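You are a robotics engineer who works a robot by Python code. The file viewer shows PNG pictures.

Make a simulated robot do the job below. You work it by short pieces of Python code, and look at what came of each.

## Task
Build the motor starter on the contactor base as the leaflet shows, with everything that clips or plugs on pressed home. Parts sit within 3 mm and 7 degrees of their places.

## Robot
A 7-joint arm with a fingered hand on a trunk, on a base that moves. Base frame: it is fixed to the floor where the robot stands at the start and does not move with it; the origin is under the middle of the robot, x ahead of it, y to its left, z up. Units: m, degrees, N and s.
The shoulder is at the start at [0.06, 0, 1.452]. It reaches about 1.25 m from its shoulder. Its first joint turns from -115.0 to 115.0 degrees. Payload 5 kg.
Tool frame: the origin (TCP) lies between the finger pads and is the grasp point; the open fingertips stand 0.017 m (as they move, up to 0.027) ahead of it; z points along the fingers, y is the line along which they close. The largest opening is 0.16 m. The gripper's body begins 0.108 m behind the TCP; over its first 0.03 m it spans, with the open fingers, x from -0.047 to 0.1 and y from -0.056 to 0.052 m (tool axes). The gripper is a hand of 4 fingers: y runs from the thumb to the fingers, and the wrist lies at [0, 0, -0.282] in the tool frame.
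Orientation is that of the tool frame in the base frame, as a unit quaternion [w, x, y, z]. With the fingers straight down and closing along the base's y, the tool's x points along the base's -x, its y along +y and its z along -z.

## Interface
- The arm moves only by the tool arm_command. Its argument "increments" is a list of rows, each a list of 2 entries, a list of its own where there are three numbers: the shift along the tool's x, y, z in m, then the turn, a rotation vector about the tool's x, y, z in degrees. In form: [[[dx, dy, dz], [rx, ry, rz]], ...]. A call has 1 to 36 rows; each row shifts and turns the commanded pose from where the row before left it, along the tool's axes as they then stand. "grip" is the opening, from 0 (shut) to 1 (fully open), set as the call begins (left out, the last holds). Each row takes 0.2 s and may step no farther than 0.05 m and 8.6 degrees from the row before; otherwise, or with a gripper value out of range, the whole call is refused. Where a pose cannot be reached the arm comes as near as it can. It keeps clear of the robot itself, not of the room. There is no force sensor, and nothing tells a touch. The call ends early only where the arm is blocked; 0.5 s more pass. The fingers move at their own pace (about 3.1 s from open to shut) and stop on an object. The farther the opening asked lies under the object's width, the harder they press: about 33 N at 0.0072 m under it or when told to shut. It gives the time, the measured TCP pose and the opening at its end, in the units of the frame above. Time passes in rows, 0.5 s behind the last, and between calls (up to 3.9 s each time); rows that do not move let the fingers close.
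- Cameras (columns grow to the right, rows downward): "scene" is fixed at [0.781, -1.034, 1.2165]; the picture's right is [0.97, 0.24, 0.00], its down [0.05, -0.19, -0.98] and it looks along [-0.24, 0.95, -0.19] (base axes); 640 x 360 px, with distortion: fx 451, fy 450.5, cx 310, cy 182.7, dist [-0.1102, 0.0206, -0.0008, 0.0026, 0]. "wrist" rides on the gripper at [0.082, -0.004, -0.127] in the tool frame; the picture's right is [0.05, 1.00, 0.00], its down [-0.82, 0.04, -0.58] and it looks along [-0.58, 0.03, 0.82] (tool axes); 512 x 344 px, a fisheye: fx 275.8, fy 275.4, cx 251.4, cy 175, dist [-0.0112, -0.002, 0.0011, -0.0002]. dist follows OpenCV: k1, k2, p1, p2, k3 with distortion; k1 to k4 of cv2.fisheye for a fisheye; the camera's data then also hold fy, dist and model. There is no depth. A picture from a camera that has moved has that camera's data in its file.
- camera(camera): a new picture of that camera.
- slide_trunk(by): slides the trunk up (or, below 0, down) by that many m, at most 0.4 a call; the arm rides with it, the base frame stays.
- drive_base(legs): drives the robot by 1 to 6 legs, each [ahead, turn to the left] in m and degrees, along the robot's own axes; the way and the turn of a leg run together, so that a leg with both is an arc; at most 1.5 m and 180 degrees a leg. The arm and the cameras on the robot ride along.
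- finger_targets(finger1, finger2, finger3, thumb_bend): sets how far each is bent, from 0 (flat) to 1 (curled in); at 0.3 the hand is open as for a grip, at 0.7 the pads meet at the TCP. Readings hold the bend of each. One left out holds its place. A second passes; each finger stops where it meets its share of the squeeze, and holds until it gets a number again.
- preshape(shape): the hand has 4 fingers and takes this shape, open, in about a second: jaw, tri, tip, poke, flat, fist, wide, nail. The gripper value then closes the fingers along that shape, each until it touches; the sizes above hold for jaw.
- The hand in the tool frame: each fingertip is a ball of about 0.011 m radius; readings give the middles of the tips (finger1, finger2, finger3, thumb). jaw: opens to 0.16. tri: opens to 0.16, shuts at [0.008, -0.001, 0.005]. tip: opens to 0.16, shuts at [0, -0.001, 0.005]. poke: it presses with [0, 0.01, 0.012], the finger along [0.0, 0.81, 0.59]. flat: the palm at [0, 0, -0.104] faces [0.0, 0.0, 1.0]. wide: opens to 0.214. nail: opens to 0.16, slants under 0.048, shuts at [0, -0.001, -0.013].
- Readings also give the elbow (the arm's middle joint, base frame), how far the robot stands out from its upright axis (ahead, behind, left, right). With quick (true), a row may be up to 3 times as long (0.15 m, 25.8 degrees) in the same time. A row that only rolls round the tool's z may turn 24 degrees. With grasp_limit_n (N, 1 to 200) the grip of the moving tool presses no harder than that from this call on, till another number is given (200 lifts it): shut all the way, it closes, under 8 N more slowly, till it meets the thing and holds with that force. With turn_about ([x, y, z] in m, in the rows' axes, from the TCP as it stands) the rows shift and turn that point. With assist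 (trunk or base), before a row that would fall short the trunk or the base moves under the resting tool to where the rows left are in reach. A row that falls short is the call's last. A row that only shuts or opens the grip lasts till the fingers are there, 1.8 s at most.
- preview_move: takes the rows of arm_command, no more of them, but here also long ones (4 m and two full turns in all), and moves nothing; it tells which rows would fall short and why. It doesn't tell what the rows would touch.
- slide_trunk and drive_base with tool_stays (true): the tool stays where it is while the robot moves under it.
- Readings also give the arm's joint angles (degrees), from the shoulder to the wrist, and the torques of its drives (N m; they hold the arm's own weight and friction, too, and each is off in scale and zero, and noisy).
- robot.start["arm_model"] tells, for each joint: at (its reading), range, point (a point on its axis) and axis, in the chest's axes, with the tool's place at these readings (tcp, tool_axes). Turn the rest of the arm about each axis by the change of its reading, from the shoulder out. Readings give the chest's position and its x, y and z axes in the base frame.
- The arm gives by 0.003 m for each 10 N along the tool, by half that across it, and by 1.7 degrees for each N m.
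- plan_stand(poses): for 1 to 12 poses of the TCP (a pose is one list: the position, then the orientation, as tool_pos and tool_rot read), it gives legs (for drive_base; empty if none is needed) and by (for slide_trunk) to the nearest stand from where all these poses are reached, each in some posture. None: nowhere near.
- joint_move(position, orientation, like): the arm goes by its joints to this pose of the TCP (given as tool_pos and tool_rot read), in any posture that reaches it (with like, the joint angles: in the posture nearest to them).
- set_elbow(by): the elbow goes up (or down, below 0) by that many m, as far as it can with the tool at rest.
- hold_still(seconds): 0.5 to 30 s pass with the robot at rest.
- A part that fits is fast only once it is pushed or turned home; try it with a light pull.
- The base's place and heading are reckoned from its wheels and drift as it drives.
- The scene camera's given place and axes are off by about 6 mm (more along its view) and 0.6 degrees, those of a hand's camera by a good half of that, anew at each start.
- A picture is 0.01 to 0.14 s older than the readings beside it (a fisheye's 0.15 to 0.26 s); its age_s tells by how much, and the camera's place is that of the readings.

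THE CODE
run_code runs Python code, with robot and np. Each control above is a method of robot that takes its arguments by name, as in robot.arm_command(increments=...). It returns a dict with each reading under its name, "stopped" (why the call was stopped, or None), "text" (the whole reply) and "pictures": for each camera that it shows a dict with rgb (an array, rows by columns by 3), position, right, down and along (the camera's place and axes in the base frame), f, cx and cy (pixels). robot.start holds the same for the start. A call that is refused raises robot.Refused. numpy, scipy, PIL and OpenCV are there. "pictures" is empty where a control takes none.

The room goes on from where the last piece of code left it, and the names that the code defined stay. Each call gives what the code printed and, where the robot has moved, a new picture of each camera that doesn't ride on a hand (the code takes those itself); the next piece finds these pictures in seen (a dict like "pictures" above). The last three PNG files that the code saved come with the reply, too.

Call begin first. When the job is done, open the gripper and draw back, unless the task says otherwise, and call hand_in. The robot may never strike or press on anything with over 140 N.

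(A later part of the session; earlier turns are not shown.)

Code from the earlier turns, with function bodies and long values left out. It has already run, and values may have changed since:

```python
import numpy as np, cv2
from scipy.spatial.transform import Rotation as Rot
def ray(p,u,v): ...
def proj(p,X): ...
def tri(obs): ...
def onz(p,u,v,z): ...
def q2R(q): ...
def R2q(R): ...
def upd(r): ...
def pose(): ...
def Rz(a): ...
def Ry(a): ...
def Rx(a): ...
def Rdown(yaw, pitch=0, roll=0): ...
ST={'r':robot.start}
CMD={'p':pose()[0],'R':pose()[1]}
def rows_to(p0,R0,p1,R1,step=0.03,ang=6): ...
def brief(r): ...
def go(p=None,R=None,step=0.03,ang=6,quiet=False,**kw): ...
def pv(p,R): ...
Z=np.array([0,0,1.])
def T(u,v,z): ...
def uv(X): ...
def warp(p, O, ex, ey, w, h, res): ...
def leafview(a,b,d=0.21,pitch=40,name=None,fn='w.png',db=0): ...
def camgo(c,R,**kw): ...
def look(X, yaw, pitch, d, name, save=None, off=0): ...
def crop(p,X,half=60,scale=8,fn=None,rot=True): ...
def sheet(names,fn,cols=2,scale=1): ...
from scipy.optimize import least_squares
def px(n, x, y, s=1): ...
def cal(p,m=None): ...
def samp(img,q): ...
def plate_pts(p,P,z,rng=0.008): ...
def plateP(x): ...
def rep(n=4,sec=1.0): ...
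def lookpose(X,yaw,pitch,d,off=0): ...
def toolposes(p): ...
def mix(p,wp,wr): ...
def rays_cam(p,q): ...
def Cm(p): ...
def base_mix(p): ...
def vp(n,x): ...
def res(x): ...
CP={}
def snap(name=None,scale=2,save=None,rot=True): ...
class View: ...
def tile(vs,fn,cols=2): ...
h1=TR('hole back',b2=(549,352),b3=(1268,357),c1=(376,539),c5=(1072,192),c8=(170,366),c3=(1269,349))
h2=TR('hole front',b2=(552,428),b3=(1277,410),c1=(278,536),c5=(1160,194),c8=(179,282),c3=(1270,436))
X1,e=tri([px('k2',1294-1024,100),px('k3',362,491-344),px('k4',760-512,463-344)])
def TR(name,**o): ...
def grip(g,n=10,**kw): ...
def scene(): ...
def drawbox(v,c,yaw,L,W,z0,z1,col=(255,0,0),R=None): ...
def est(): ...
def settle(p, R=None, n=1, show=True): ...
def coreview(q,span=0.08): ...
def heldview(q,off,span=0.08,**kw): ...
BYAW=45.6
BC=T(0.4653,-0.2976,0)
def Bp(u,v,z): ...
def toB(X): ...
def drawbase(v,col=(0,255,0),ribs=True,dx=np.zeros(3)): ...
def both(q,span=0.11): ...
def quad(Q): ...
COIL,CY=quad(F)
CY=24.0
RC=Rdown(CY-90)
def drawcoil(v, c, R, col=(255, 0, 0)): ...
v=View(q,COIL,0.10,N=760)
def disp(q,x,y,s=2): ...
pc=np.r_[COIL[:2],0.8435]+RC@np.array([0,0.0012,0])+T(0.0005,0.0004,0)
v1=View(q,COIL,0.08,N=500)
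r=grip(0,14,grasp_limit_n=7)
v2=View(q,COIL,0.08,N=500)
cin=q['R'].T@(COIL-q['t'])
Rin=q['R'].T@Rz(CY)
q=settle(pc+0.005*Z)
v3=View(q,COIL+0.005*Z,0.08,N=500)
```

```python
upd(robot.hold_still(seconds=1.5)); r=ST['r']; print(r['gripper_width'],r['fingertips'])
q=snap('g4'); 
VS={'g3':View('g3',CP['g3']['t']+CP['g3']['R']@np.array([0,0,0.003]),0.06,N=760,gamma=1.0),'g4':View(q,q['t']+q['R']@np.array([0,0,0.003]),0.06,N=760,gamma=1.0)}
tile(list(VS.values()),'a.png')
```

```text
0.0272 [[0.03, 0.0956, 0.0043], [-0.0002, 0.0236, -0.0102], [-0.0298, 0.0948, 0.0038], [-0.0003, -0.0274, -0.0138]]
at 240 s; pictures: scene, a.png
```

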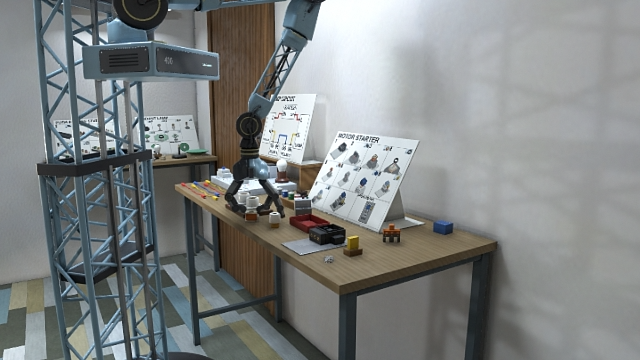

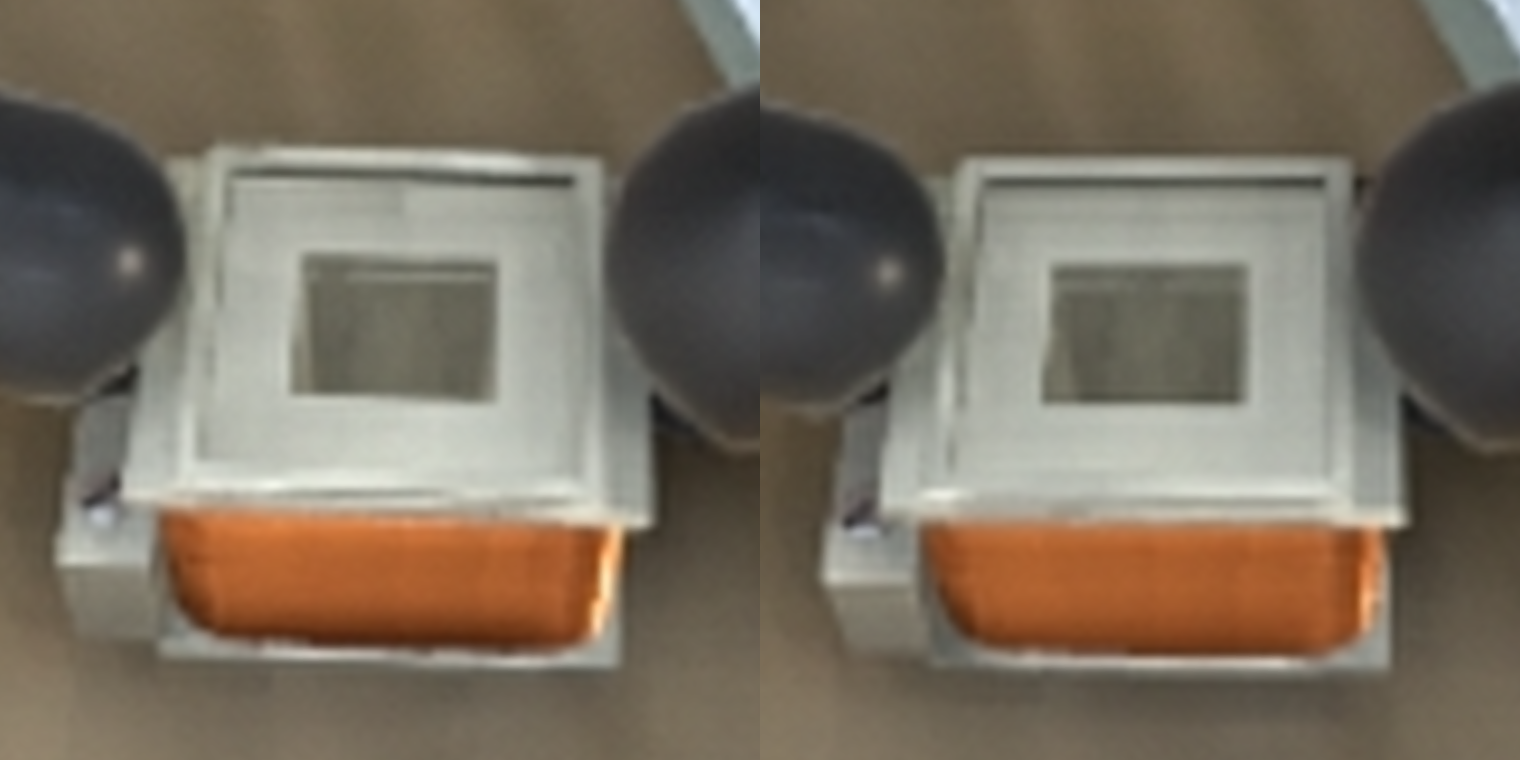

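```python
def pnp(v,P,pix,c0,R0,sig_t=0.003,sig_r=0.1):
    # P: object-frame points; c0,R0: pose guess in the tool frame of v.p
    q=v.p; P=np.array(P); pix=np.array(pix,float)%v.N
    def f(x):
        R=Rot.from_rotvec(x[3:]).as_matrix()@R0; X=q['t']+(c0+x[:3]+P@R.T)@q['R'].T
        return np.r_[((v.pr(X)-pix)/2).ravel(),x[:3]/sig_t,x[3:]/sig_r]
    so=least_squares(f,np.zeros(6),x_scale=[1e-3]*3+[0.02]*3)
    sd=np.sqrt(np.diag(np.linalg.inv(so.jac.T@so.jac)))
    print('dt mm',np.round(so.x[:3]*1000,2),'drot deg',np.round(np.degrees(so.x[3:]),2),'rms px',round(2*so.fun[:-6].std(),2),'sd',np.round(sd[:3]*1000,2),np.round(np.degrees(sd[3:]),2))
    return c0+so.x[:3],Rot.from_rotvec(so.x[3:]).as_matrix()@R0
pk3=[(303,255,0),(498,260,0),(497,402,0),(291,394,0),(122,490,0),(655,515,0),(160,657,-26.6),(618,668,-26.6),(57,562,-12.8),(76,638,-26.6),(210,145,2.4),(602,158,2.4)]
PC=np.array([Rz(-CY)@(VS['g3'].onz(x,y,COIL[2]+z_/1000)-COIL) for x,y,z_ in pk3]); print(PC*1000)
pk4=[(1051,264),(1249,263),(1247,404),(1042,403),(882,505),(1410,516),(933,669),(1389,672),(822,580),(847,654),(962,157),(1353,158)]
c4,R4=pnp(VS['g4'],PC,pk4,cin,Rin)
```

```text
[[  7.6294  -6.5664   0.    ]
 [ -7.4811  -6.7467   0.    ]
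 [ -7.5599   6.2783   0.    ]
 [  7.6852   6.2446   0.    ]
 [ 19.2493  14.9432   0.    ]
 [-18.9183  15.322    0.    ]
 [ 18.9225  15.5778 -26.6   ]
 [-18.9474  14.9101 -26.6   ]
 [ 25.7762  14.2979 -12.8   ]
 [ 26.0924  14.1597 -26.6   ]
 [ 15.477  -15.2525   2.4   ]
 [-15.4361 -15.2843   2.4   ]]
dt mm [0.43 0.57 0.31] drot deg [ 2.86  0.15 -0.34] rms px 1.95 sd [0.19 0.05 0.29] [0.26 0.29 0.21]
at 240 s; pictures: none, as the robot has not moved
```

```python
def hand_for(cw,Rw,cin,Rin):
    R=Rw@Rin.T; return cw-R@cin,R
go(CMD['p']+0.085*Z,step=0.008)
RW=Rz(BYAW)
p_,R_=hand_for(Bp(0,0,0.935),RW,c4,R4); go(p_,R_,step=0.02,ang=4)
p_,R_=hand_for(Bp(0,0,0.895),RW,c4,R4); go(p_,R_,step=0.01,quiet=True); q=settle(p_,R_); r=ST['r']; print(r['gripper_width'],r['fingertips'])
def drawcoil(v,c,R,col=(255,0,0)):
    drawbox(v,c,0,0.038,0.031,0,0,col,R=R); drawbox(v,c,0,0.0152,0.013,0,0,col,R=R); drawbox(v,c,0,0.038,0.031,-0.0266,-0.0266,col,R=R)
    drawbox(v,c+R@np.array([0.0225,0,0]),0,0.007,0.029,-0.0266,-0.0128,col,R=R)
def both(q,span=0.10,zc=0.865,draw=None):
    v0=View(q,Bp(0,0,zc),span,N=760,gamma=0.7,gain=1.1); v=View(q,Bp(0,0,zc),span,N=760,gamma=0.7,gain=1.1); drawbase(v,ribs=False)
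    if draw: draw(v)
    tile([v0,v],'a.png'); return v
def dcoil(v): drawcoil(v,v.p['t']+v.p['R']@c4,v.p['R']@R4); drawbox(v,BC[:2],BYAW+90,0.0446,0.013,0.854,0.854,(0,255,255))
both(q,draw=dcoil)
```

```text
t 242.7 uvz [0.3681 0.0062 0.9325] err mm [-0.9  1.2 -1. ] rot err [ 0.16 -0.2   0.08] w 0.0271 stop None
t 246.4 uvz [ 0.4658 -0.2989  0.9297] err mm [-0.5 -0.6 -1. ] rot err [-0.09  0.2   0.47] w 0.0102 stop None
est-cmd mm [-0.3 -0.2 -0.2] rot [-0.07  0.13  0.26]
0.0001 [[0.03, 0.0956, 0.0043], [0.0004, 0.0064, -0.0123], [-0.0298, 0.0942, 0.004], [0.0003, -0.0123, -0.0147]]
at 249 s; pictures: scene, a.png
```

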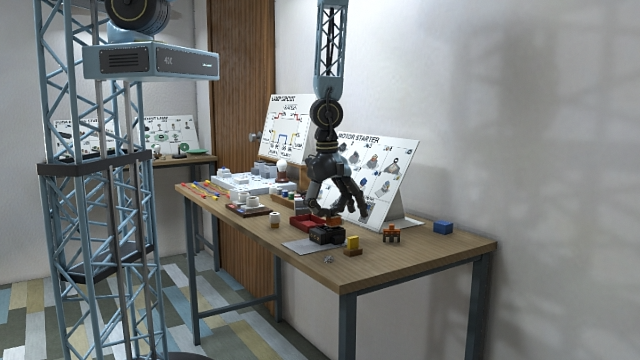

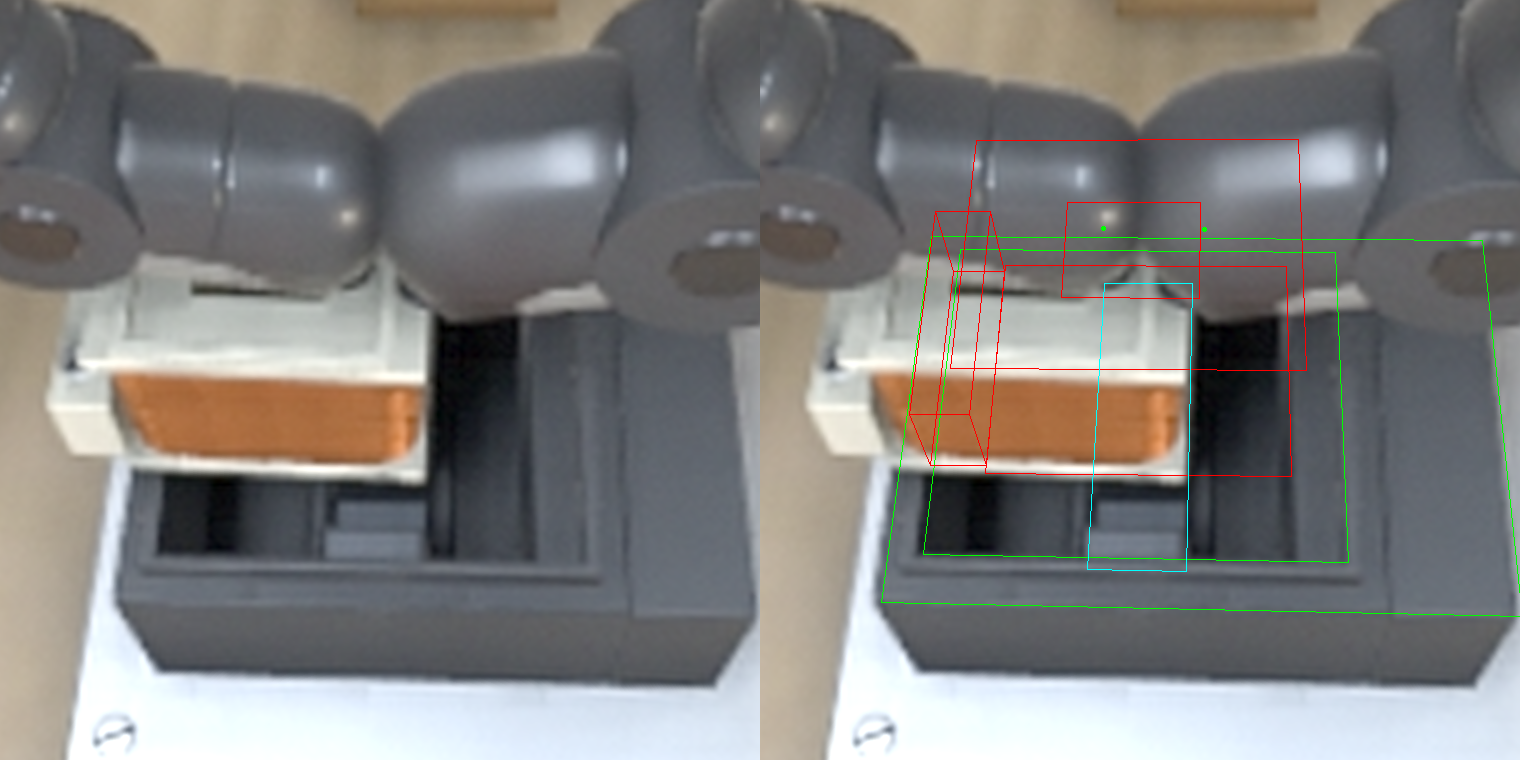

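```python
q=snap('g5',save='w.png'); s=scene()
VS={'g5':View(q,q['t']+q['R']@np.array([0,0.012,0.003]),0.065,N=760,gamma=1.0)}
tile([VS['g5'],View(s,Bp(0,0,0.88),0.13,N=760,gamma=0.7)],'a.png')
```

```text
at 249 s; pictures: w.png, a.png
```

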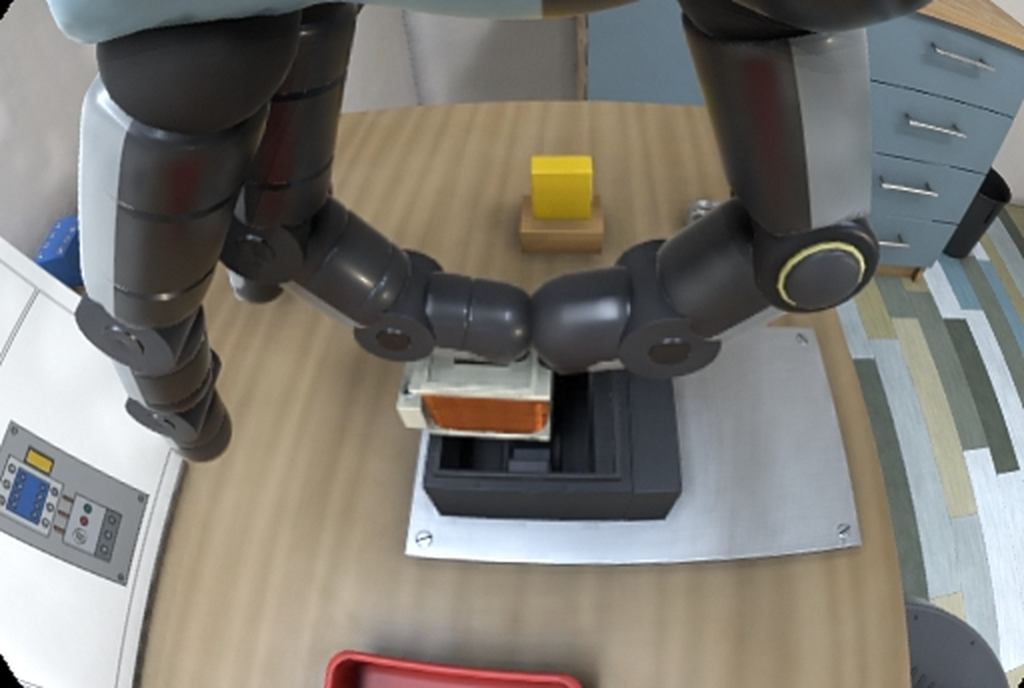

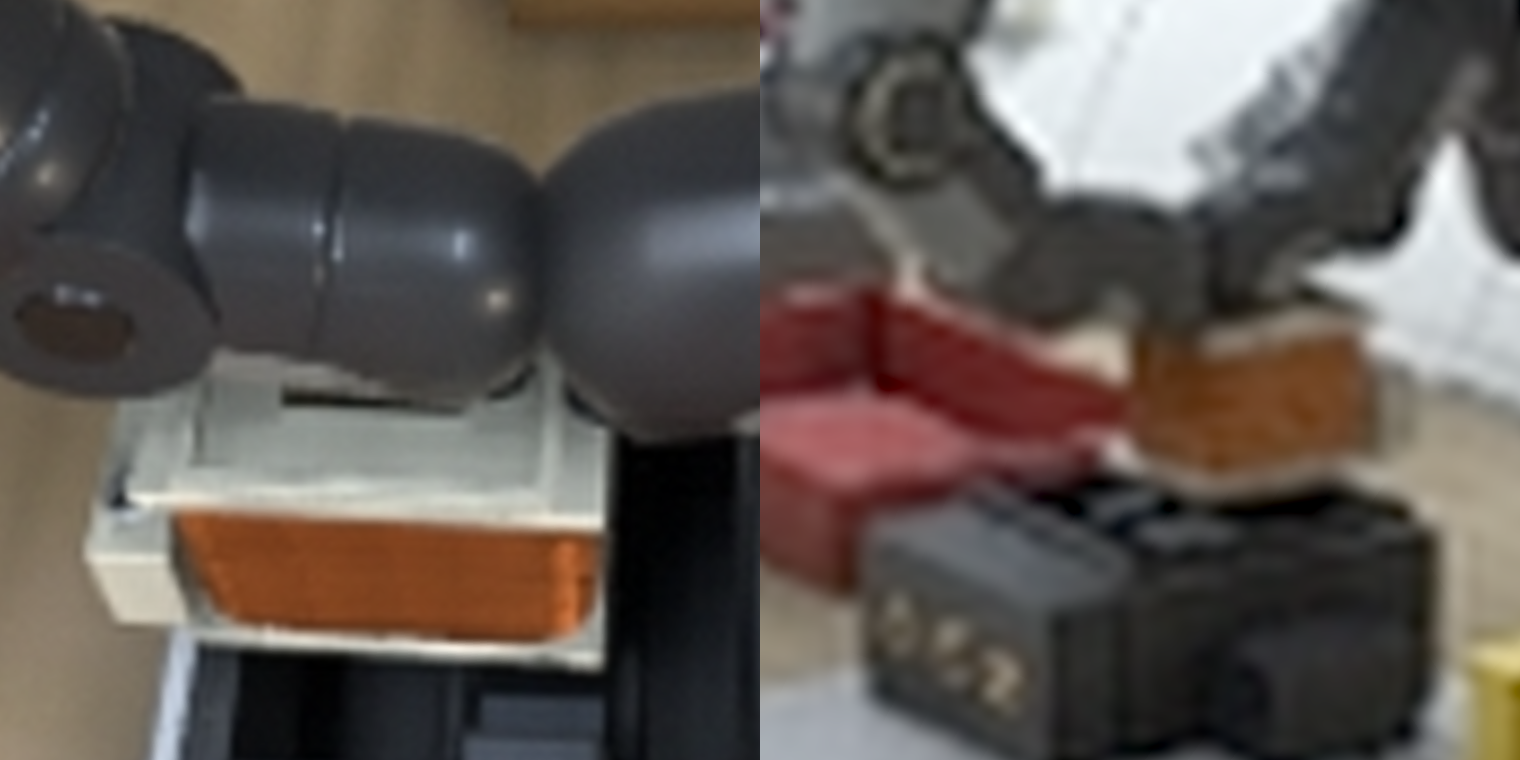

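```python
c5,R5=pnp(VS['g5'],PC[[3,4,5,6,7,8,9]],[(281,404),(126,495),(603,522),(192,637),(601,668),(85,545),(117,622)],c4+np.array([0,0.014,0.001]),R4,sig_t=0.005)
print(c5,toB(q['t']+q['R']@c5),np.degrees(Rot.from_matrix(RW.T@q['R']@R5).as_rotvec()))
def dcoil(v): drawcoil(v,v.p['t']+v.p['R']@c5,v.p['R']@R5); drawbox(v,BC[:2],BYAW+90,0.0446,0.013,0.854,0.854,(0,255,255))
both(q,draw=dcoil)
```

```text
dt mm [-0.55 -1.97  1.18] drot deg [-0.62 -0.24  2.87] rms px 2.99 sd [0.31 0.11 0.54] [0.3  0.37 0.28]
[ 0.0001  0.0112 -0.0022] [ 0.0119 -0.0008  0.8933] [-0.167  -0.4896 -2.6131]
at 249 s; pictures: a.png
```

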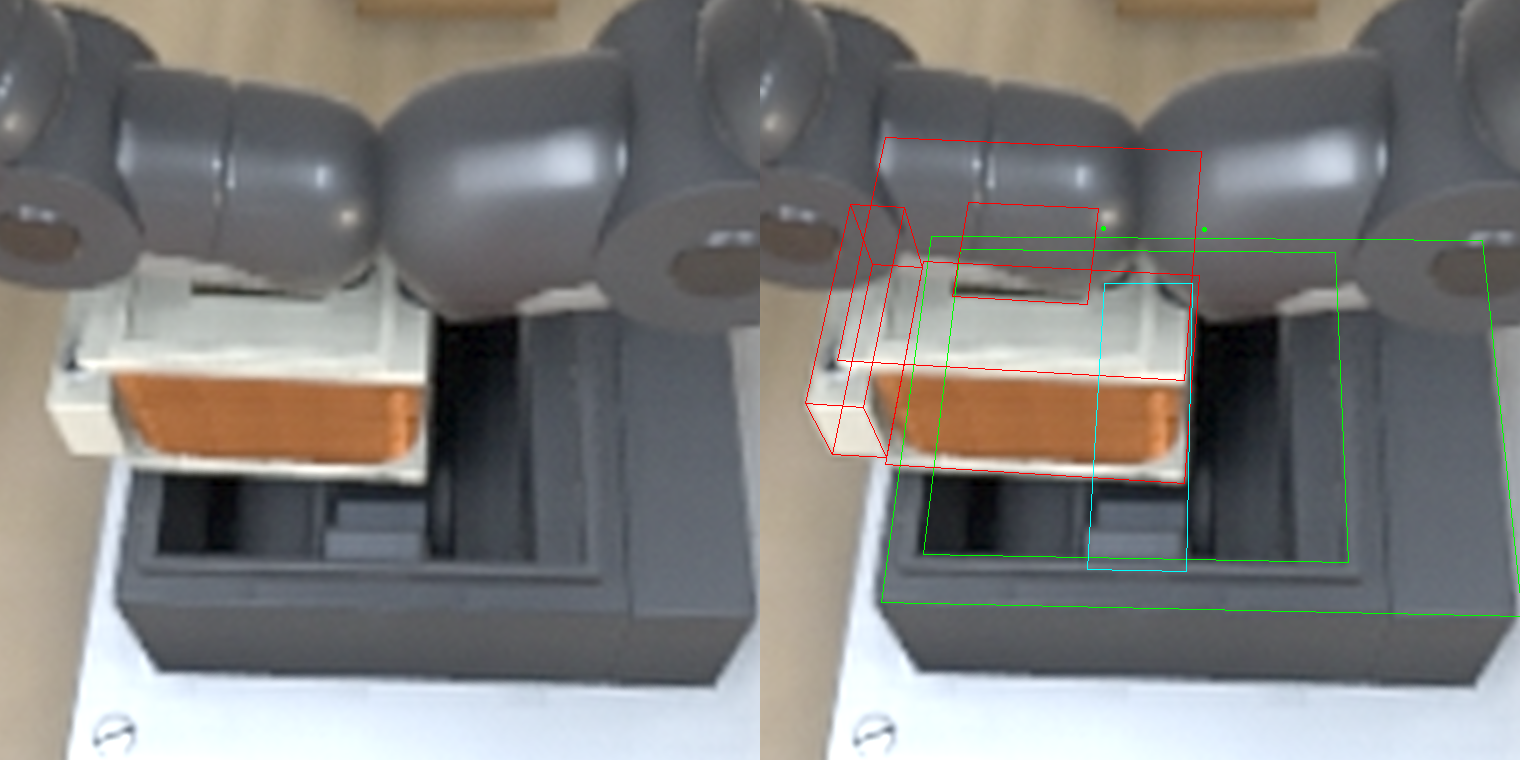

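```python
# keep most of the present roll, fix yaw and place
Rin5=R5.copy()
p_,R_=hand_for(Bp(0,0,0.891),RW,c5,R5); go(p_,R_,step=0.002,ang=0.6,quiet=True); q=settle(p_,R_); r=ST['r']; print(r['gripper_width'],r['fingertips'])
print(toB(q['t']+q['R']@c5))
both(q,draw=dcoil,span=0.085)
```

```text
est-cmd mm [ 0.3 -0.9 -0.4] rot [ 0.03 -0.02  0.15]
0.0001 [[0.03, 0.0956, 0.0043], [0.0004, 0.0064, -0.0123], [-0.0298, 0.0942, 0.004], [0.0003, -0.0123, -0.0147]]
[ 0.0003 -0.0008  0.8907]
at 251 s; pictures: scene, a.png
```

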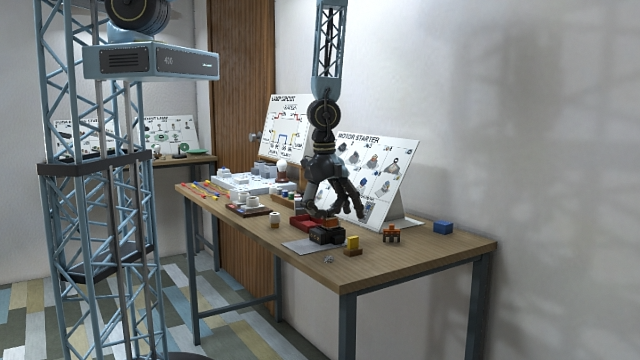

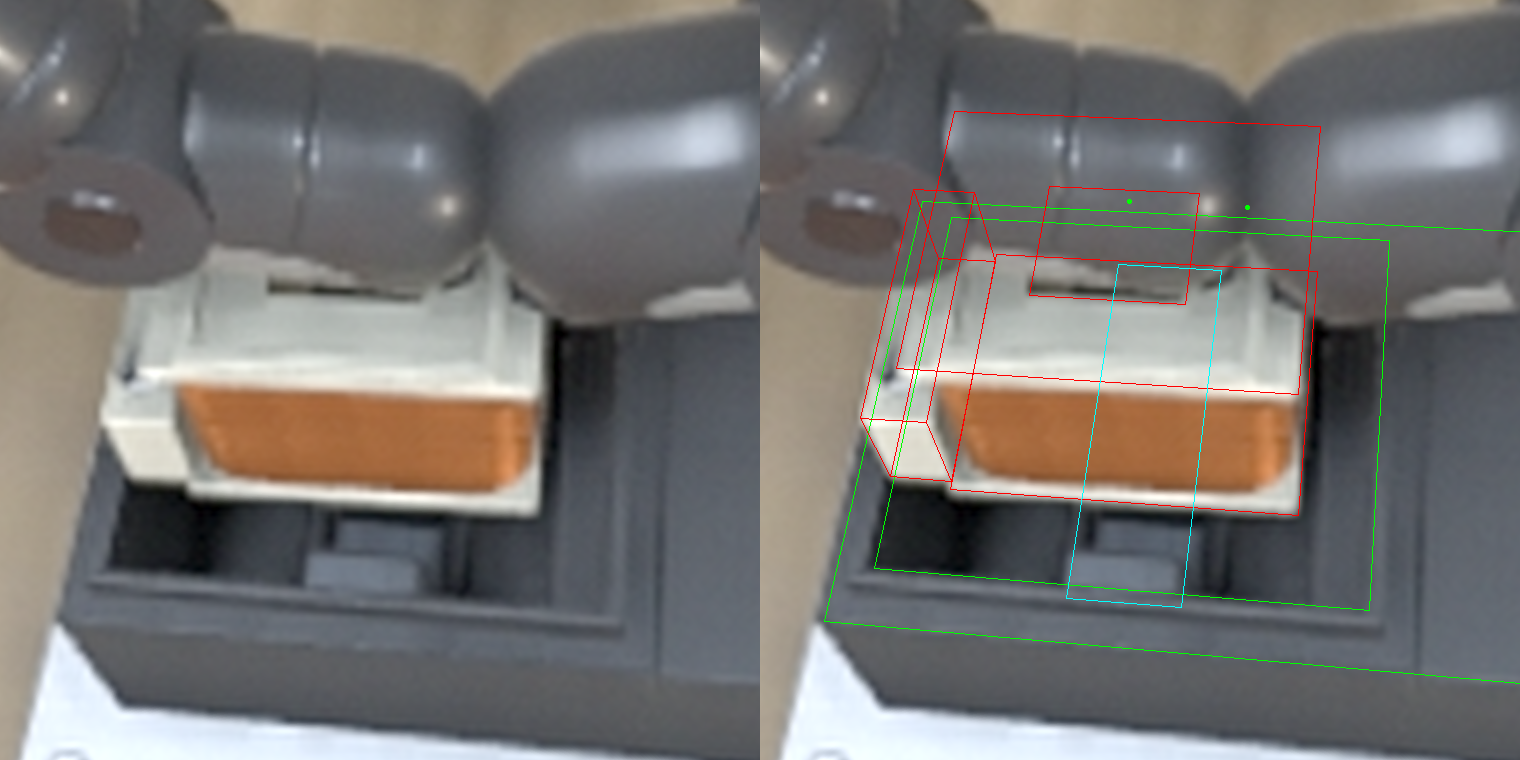

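```python
vs=[]
for zz in (0.8825,0.877):
    p_,R_=hand_for(Bp(0,0.0004,zz),RW,c5,R5); go(p_,R_,step=0.0015,quiet=True); q=settle(p_,R_); r=ST['r']; print(r['gripper_width'],r['fingertips'],toB(q['t']+q['R']@c5))
    vs.append(both(q,draw=dcoil,span=0.085))
tile(vs,'a.png')
```

```text
est-cmd mm [-0.2 -0.2  0.2] rot [0.02 0.04 0.12]
0.0001 [[0.03, 0.0956, 0.0043], [0.0004, 0.0064, -0.0123], [-0.0298, 0.0942, 0.004], [0.0003, -0.0123, -0.0147]] [-0.0002  0.0002  0.8827]
est-cmd mm [-0.1 -0.2  0.5] rot [0.02 0.03 0.15]
0.0001 [[0.03, 0.0956, 0.0043], [0.0004, 0.0064, -0.0123], [-0.0298, 0.0942, 0.004], [0.0003, -0.0123, -0.0147]] [-0.0001  0.0002  0.8775]
at 255 s; pictures: scene, a.png
```

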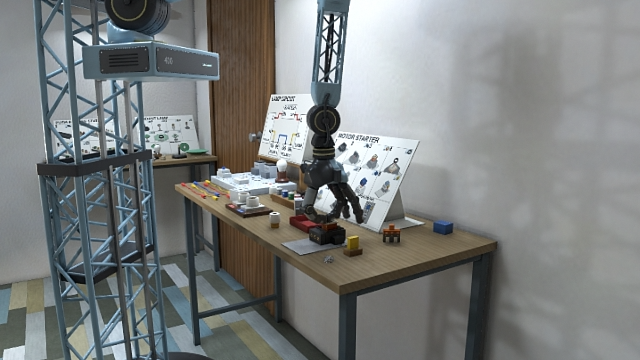

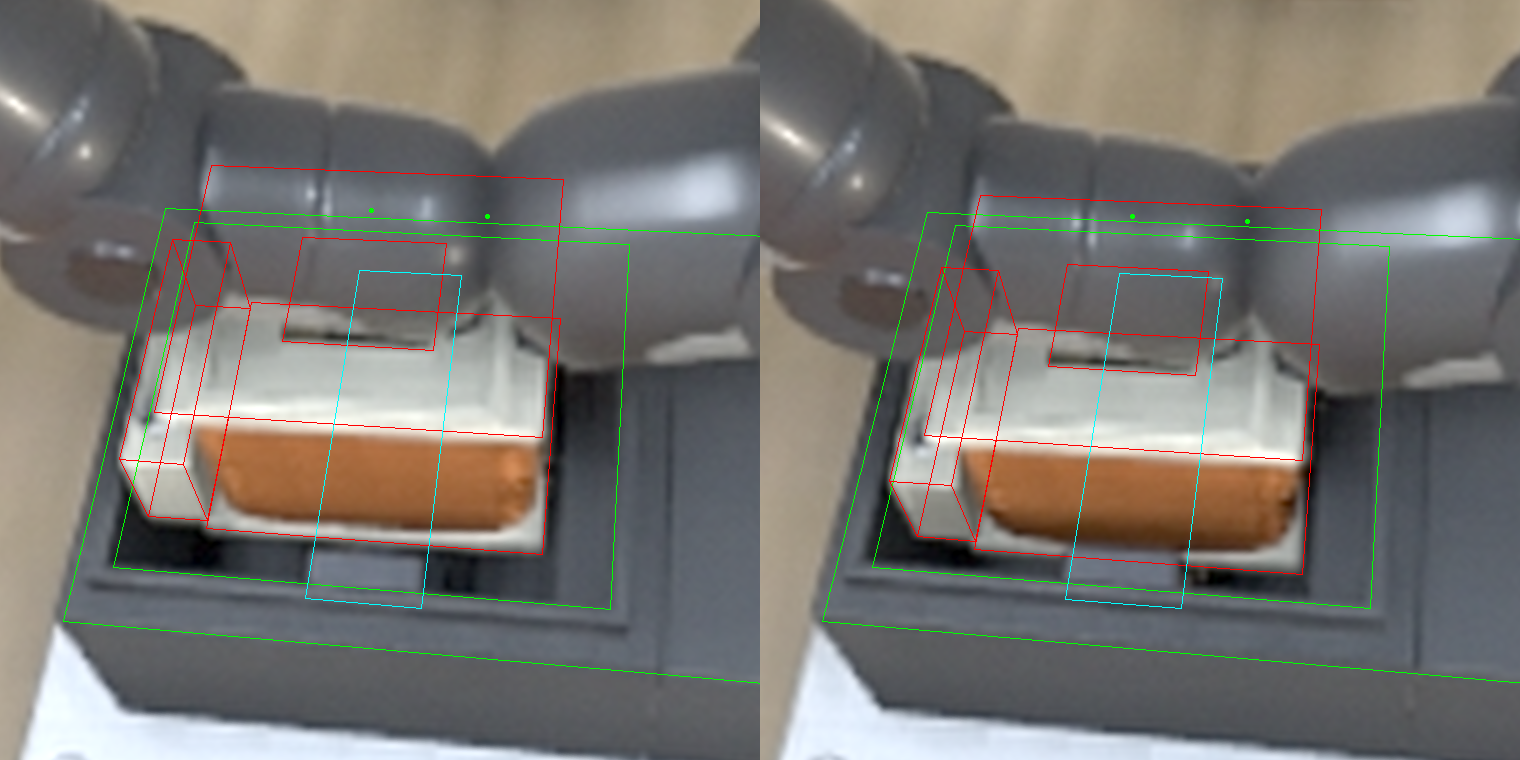

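```python
vs=[]
for zz in (0.868,0.8635):
    p_,R_=hand_for(Bp(0,0.0004,zz),RW,c5,R5); go(p_,R_,step=0.0015,quiet=True); q=settle(p_,R_); r=ST['r']; print(r['gripper_width'],r['fingertips'],toB(q['t']+q['R']@c5))
    vs.append(both(q,draw=dcoil,span=0.085))
tile(vs,'b.png')
r=grip(0.04,8); print(r['gripper_width'],r['fingertips'])
go(CMD['p']+0.04*Z,step=0.005); grip(0.5,8)
vs=[]
for nm,yaw,pit in [('s3a',-44,0),('s3b',46,5)]:
    q=look(Bp(0,0,0.86),yaw,pit,0.21,nm,off=8); v=View(q,Bp(0,0,0.855),0.09,N=760,gamma=0.8,gain=1.0); drawbase(v,ribs=False); drawcoil(v,Bp(0,0,0.8626),RW); vs.append(v)
tile(vs,'a.png')
```

```text
est-cmd mm [-0.1  0.2  0.3] rot [0.02 0.02 0.11]
0.0001 [[0.03, 0.0956, 0.0043], [0.0004, 0.0064, -0.0123], [-0.0298, 0.0942, 0.004], [0.0003, -0.0123, -0.0147]] [-0.0001  0.0006  0.8683]
est-cmd mm [-0.6  0.   0.7] rot [0.1  0.   0.18]
0.0001 [[0.03, 0.0956, 0.0043], [0.0004, 0.0064, -0.0123], [-0.0298, 0.0942, 0.004], [0.0002, -0.0118, -0.0148]] [-0.0006  0.0004  0.8642]
0.0052 [[0.03, 0.1245, -0.0149], [-0.0002, 0.0124, -0.0117], [-0.0303, 0.1243, -0.0152], [-0.0001, -0.0148, -0.0149]]
t 264.1 uvz [ 0.4543 -0.297   0.9   ] err mm [ 0.1  0.8 -0.9] rot err [ 0.09 -0.03  0.22] w 0.0069 stop None
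t 268.8 uvz [ 0.4693 -0.2841  0.9193] err mm [-0.  -0.9 -0.3] rot err [0.06 0.15 0.42] w 0.0801 stop None
t 272.9 uvz [ 0.4446 -0.2938  0.9172] err mm [-1.3 -0.2 -0.9] rot err [-0.31 -0.1   0.19] w 0.0801 stop None
at 273 s; pictures: scene, b.png, a.png
```

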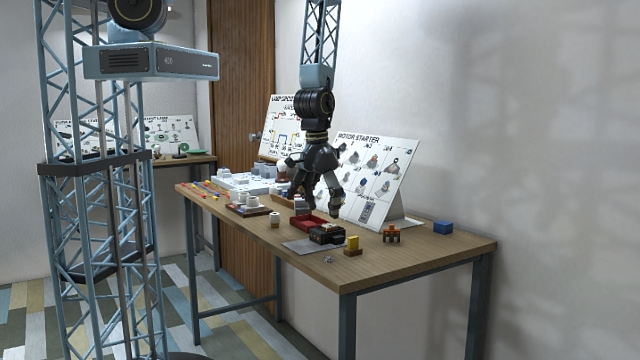

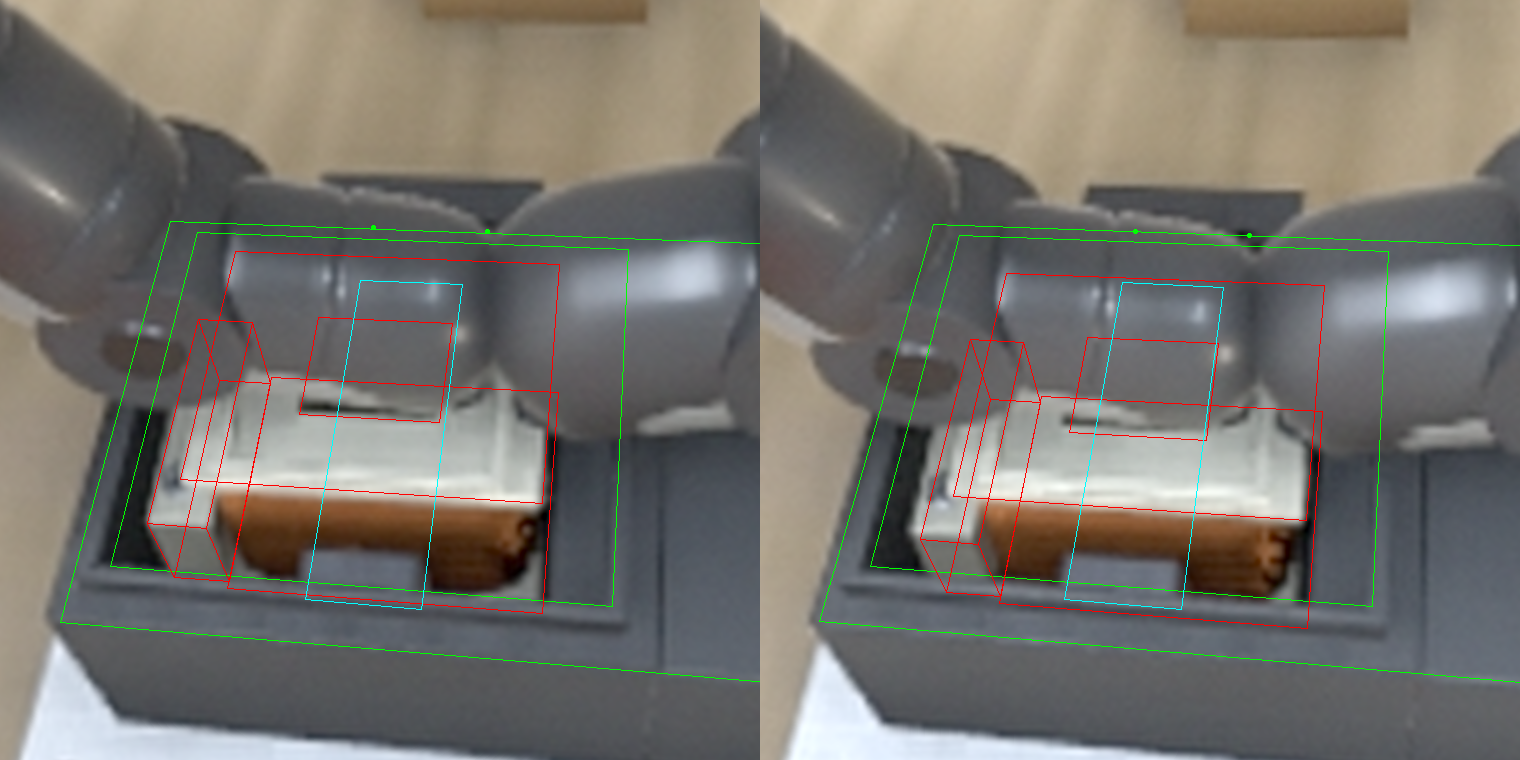

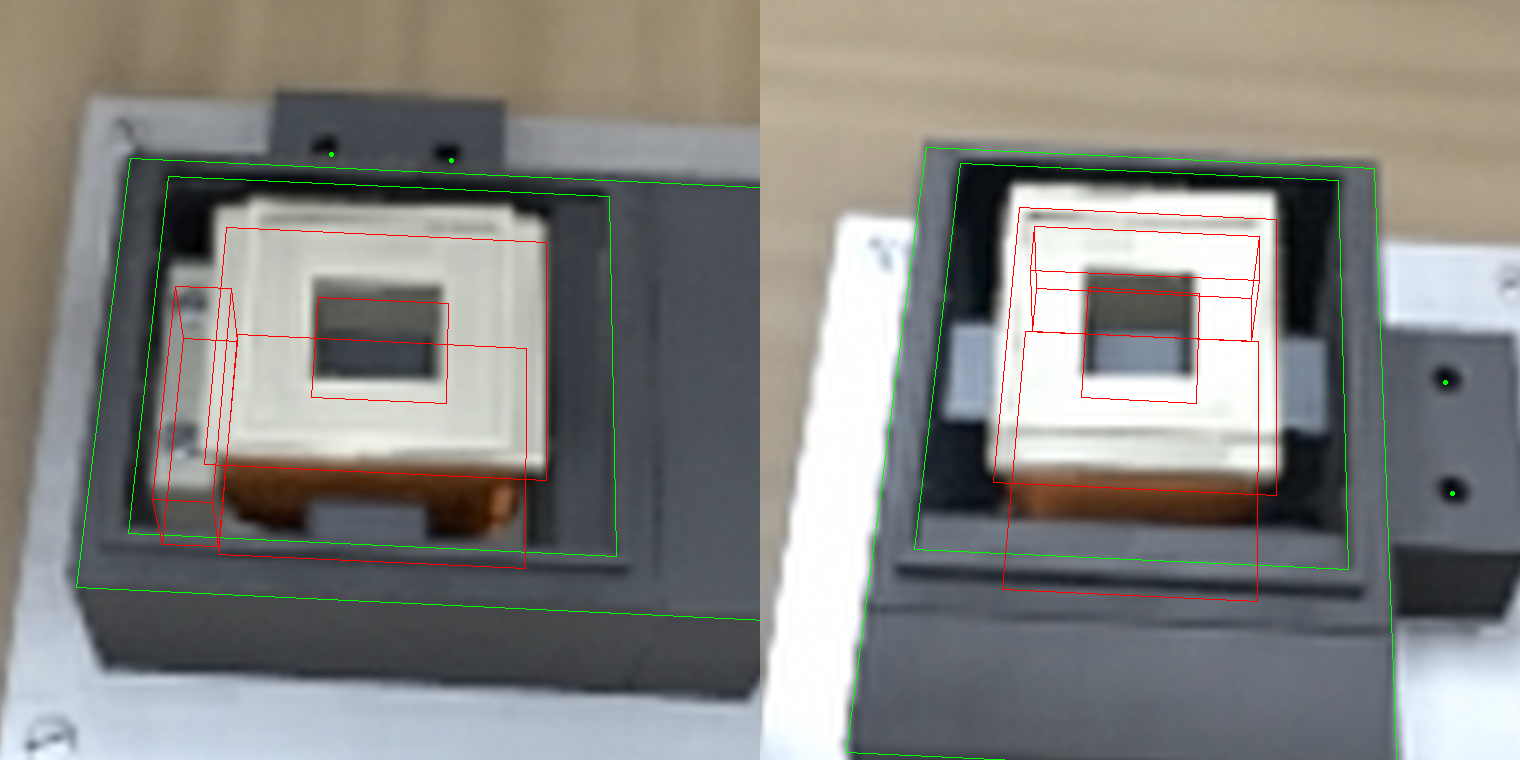

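```python
for nm,yaw,pit in [('s3c',-134,5),('s3d',-44,-20)]:
    look(Bp(0,0,0.86),yaw,pit,0.21 if pit>0 else 0.2,nm,off=8)
VS={n:View(n,Bp(0,0,0.855),0.09,N=760,gamma=0.7,gain=1.0) for n in ['s3a','s3b','s3c','s3d']}
tile(list(VS.values()),'a.png')
```

```text
t 279.7 uvz [ 0.4838 -0.3018  0.9173] err mm [-0.9 -0.2 -0.8] rot err [ 0.03 -0.27  0.46] w 0.0801 stop None
t 282.1 uvz [ 0.4812 -0.3018  0.9153] err mm [11.9  4.1  4.3] rot err [-13.22  12.62 -56.86] w 0.0801 stop None
at 282 s; pictures: scene, a.png
```

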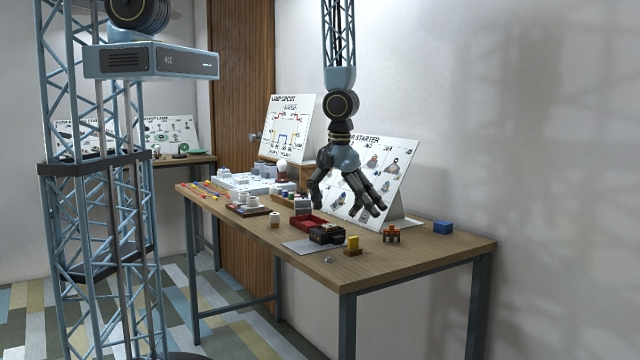

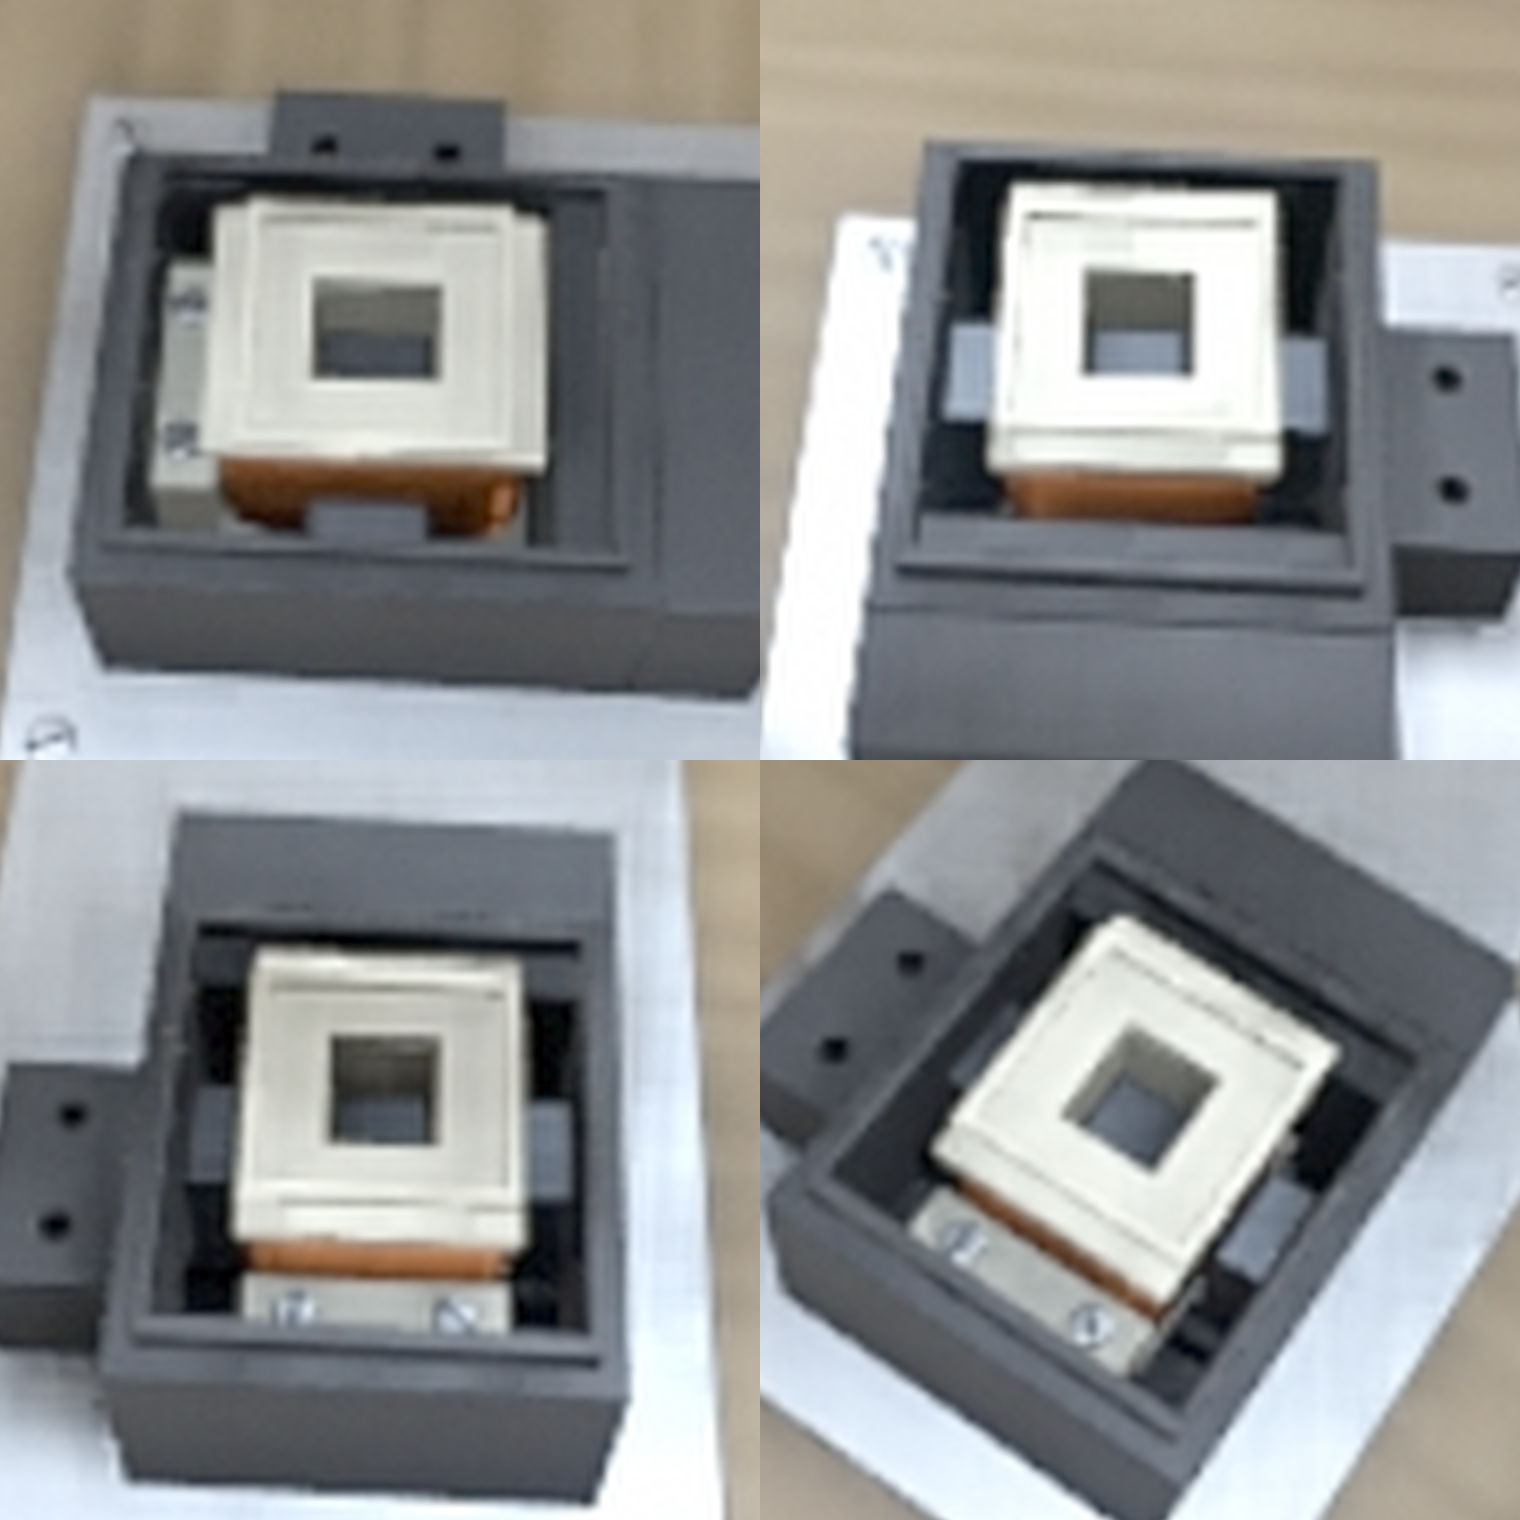

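```python
print(ST['r']['joint angles'])
class Short(Exception): pass
def go(p=None,R=None,step=0.03,ang=6,quiet=False,tol=0.008,**kw):
    p=CMD['p'] if p is None else np.array(p,float); R=CMD['R'] if R is None else R
    rows=rows_to(CMD['p'],CMD['R'],p,R,step,ang); pe,Re=CMD['p'].copy(),CMD['R'].copy()
    for i in range(0,len(rows),36):
        r=upd(robot.arm_command(increments=rows[i:i+36],**kw))
        for t_,w_ in rows[i:i+36]: pe=pe+Re@np.array(t_); Re=Re@Rot.from_rotvec(w_,degrees=True).as_matrix()
        pm,Rm=pose(); ea=np.degrees(Rot.from_matrix(Rm@Re.T).magnitude())
        if r['stopped'] or np.linalg.norm(pm-pe)>tol or ea>3 or 'short' in r['text']:
            print(r['text']); CMD['p'],CMD['R']=pm,Rm; raise Short()
    CMD['p'],CMD['R']=p.copy(),R.copy()
    if not quiet: brief(r)
    return r
def jm(p,R,like=None):
    kw={} if like is None else {'like':list(like)}
    r=upd(robot.joint_move(position=[float(x) for x in p],orientation=R2q(R),**kw)); CMD['p'],CMD['R']=np.array(p,float),R.copy(); brief(r); print(r['joint angles']); return r
CMD['p'],CMD['R']=pose()
r=go(CMD['p']+0.06*Z); print(r['text'])
```

```text
[-9.9, 61.4, 3.3, 116.2, -162.7, -5.6, -173.6]
t 282.8 uvz [ 0.4789 -0.3016  0.9773] err mm [-2.3  0.2  2. ] rot err [-0.14 -0.21 -0.01] w 0.0801 stop None
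t: 282.8
tool_pos: [0.5496, 0.135, 0.9773]
tool_rot: [-0.046, 0.777, 0.628, -0.002]
gripper_width: 0.0801
shape: nail
bend: [0.01, 0.5, 0.01, 0.5]
fingertips: [[0.03, 0.1245, -0.0149], [0.0001, 0.0511, 0.0061], [-0.0303, 0.1243, -0.0152], [0.0003, -0.0535, 0.0047]]
joint angles: [-10.8, 54.2, 2.3, 119.9, -162.6, -9.1, -172.9]
joint torques: [1.99, -41.21, -1.39, -2.16, -0.47, -0.16, -0.04]
elbow: [0.4814, 0.082, 1.7105]
joints allow a turn about the tool's z of: [360.0, 0.0]
trunk travel left (down, up): [-0.807, 0.183]
robot x, y, heading: [0.0002, 0.0014, 0.3]
stands out: [0.696, 0.31, 0.35, 0.35]
chest position: [0.0007, 0.0007, 1.4538]
chest axes: [[1.0, 0.0, 0.0001], [0.0, 1.0, -0.0003], [-0.0001, 0.0003, 1.0]]
at 283 s; pictures: scene
```

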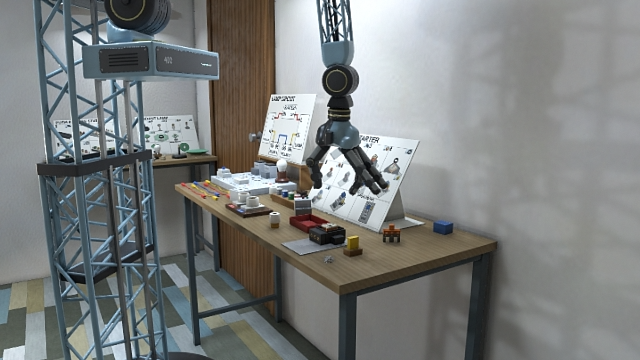

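```python
go(T(0.47,-0.30,1.0),Rdown(-134),quiet=True); go(None,Rdown(136),quiet=True); go(None,Rdown(46),quiet=True); r=go(None,Rdown(0)); print(r['joint angles'])
jm(T(0.46,-0.32,1.0),Rdown(-10),like=r['joint angles'])
N=760
a=TR('hole back',s3a=(325,146),s3b=(1446,377),s3c=(54,1224)); b=TR('hole front',s3a=(447,152),s3b=(1453,490),s3c=(72,1113))
print(uv(h1),uv(h2))
H=[TR('hBL',s3a=(311,377),s3b=(1085,270),s3c=(439,1147)),TR('hBR',s3a=(315,278),s3b=(1194,274),s3c=(329,1144)),TR('hFR',s3a=(442,285),s3b=(1193,377),s3c=(332,1036)),TR('hFL',s3a=(441,381),s3b=(1081,375),s3c=(440,1038))]
quad(H)
TR('leg L back',s3b=(952,322),s3c=(573,1200));TR('leg L front',s3b=(943,418),s3c=(571,1101));TR('leg R back',s3b=(1328,340),s3c=(190,1180));TR('leg R front',s3b=(1326,432),s3c=(197,1087));
VS2={n:View(n,X1,0.07,N=500) for n in ['k5','k7','k4']}
for nm,o in [('yoke top',dict(k5=(130,742),k7=(1135,765),k4=(1140,270))),('yoke top back',dict(k5=(133,664),k7=(1137,711)))]:
    print(nm,uv(tri([VS2[k].obs(x%500,y%500) for k,(x,y) in o.items()])[0]))
```

```text
t 293.3 uvz [ 0.4694 -0.3013  1.0005] err mm [-0.6 -1.3  0.5] rot err [-0.   -0.16 -0.34] w 0.0801 stop None
[-44.6, 57.8, -33.5, 124.2, -95.3, -28.1, 31.5]
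t 294.3 uvz [ 0.4607 -0.3191  0.9996] err mm [ 0.7  0.9 -0.4] rot err [0.   0.   0.24] w 0.0801 stop None
[-42.6, 58.2, -34.0, 123.8, -95.4, -28.6, 39.1]
hole back [ 473.6 -336.2  846.2] [0.4 0.5 0.1]
hole front [ 457.5 -336.1  846. ] [0.4 0.4 0.1]
[ 0.4729 -0.3359  0.8454] [ 0.457  -0.3358  0.8454]
hBL [ 472.9 -291.1  866.6] [0.5 0.4 0.2]
hBR [ 473.1 -303.6  866.6] [0.7 0.5 0.4]
hFR [ 458.7 -303.7  866.7] [0.4 0.3 0.2]
hFL [ 458.4 -291.3  866.8] [0.4 0.4 0.1]
c [ 465.7816 -297.4081  866.6742] yaw 46.5 47.0 L 14.49508959813019 W 12.440983896756505
leg L back [ 472.5 -274.8  855.1] [0.1 0.1]
leg L front [ 458.8 -274.9  855.2] [0. 0.]
leg R back [ 472.  -319.8  855.2] [0.3 0.3]
leg R front [ 459.  -319.7  855.2] [0.2 0.2]
yoke top [ 0.5823 -0.4866  0.8287]
yoke top back [ 0.5949 -0.4907  0.8279]
at 294 s; pictures: scene
```

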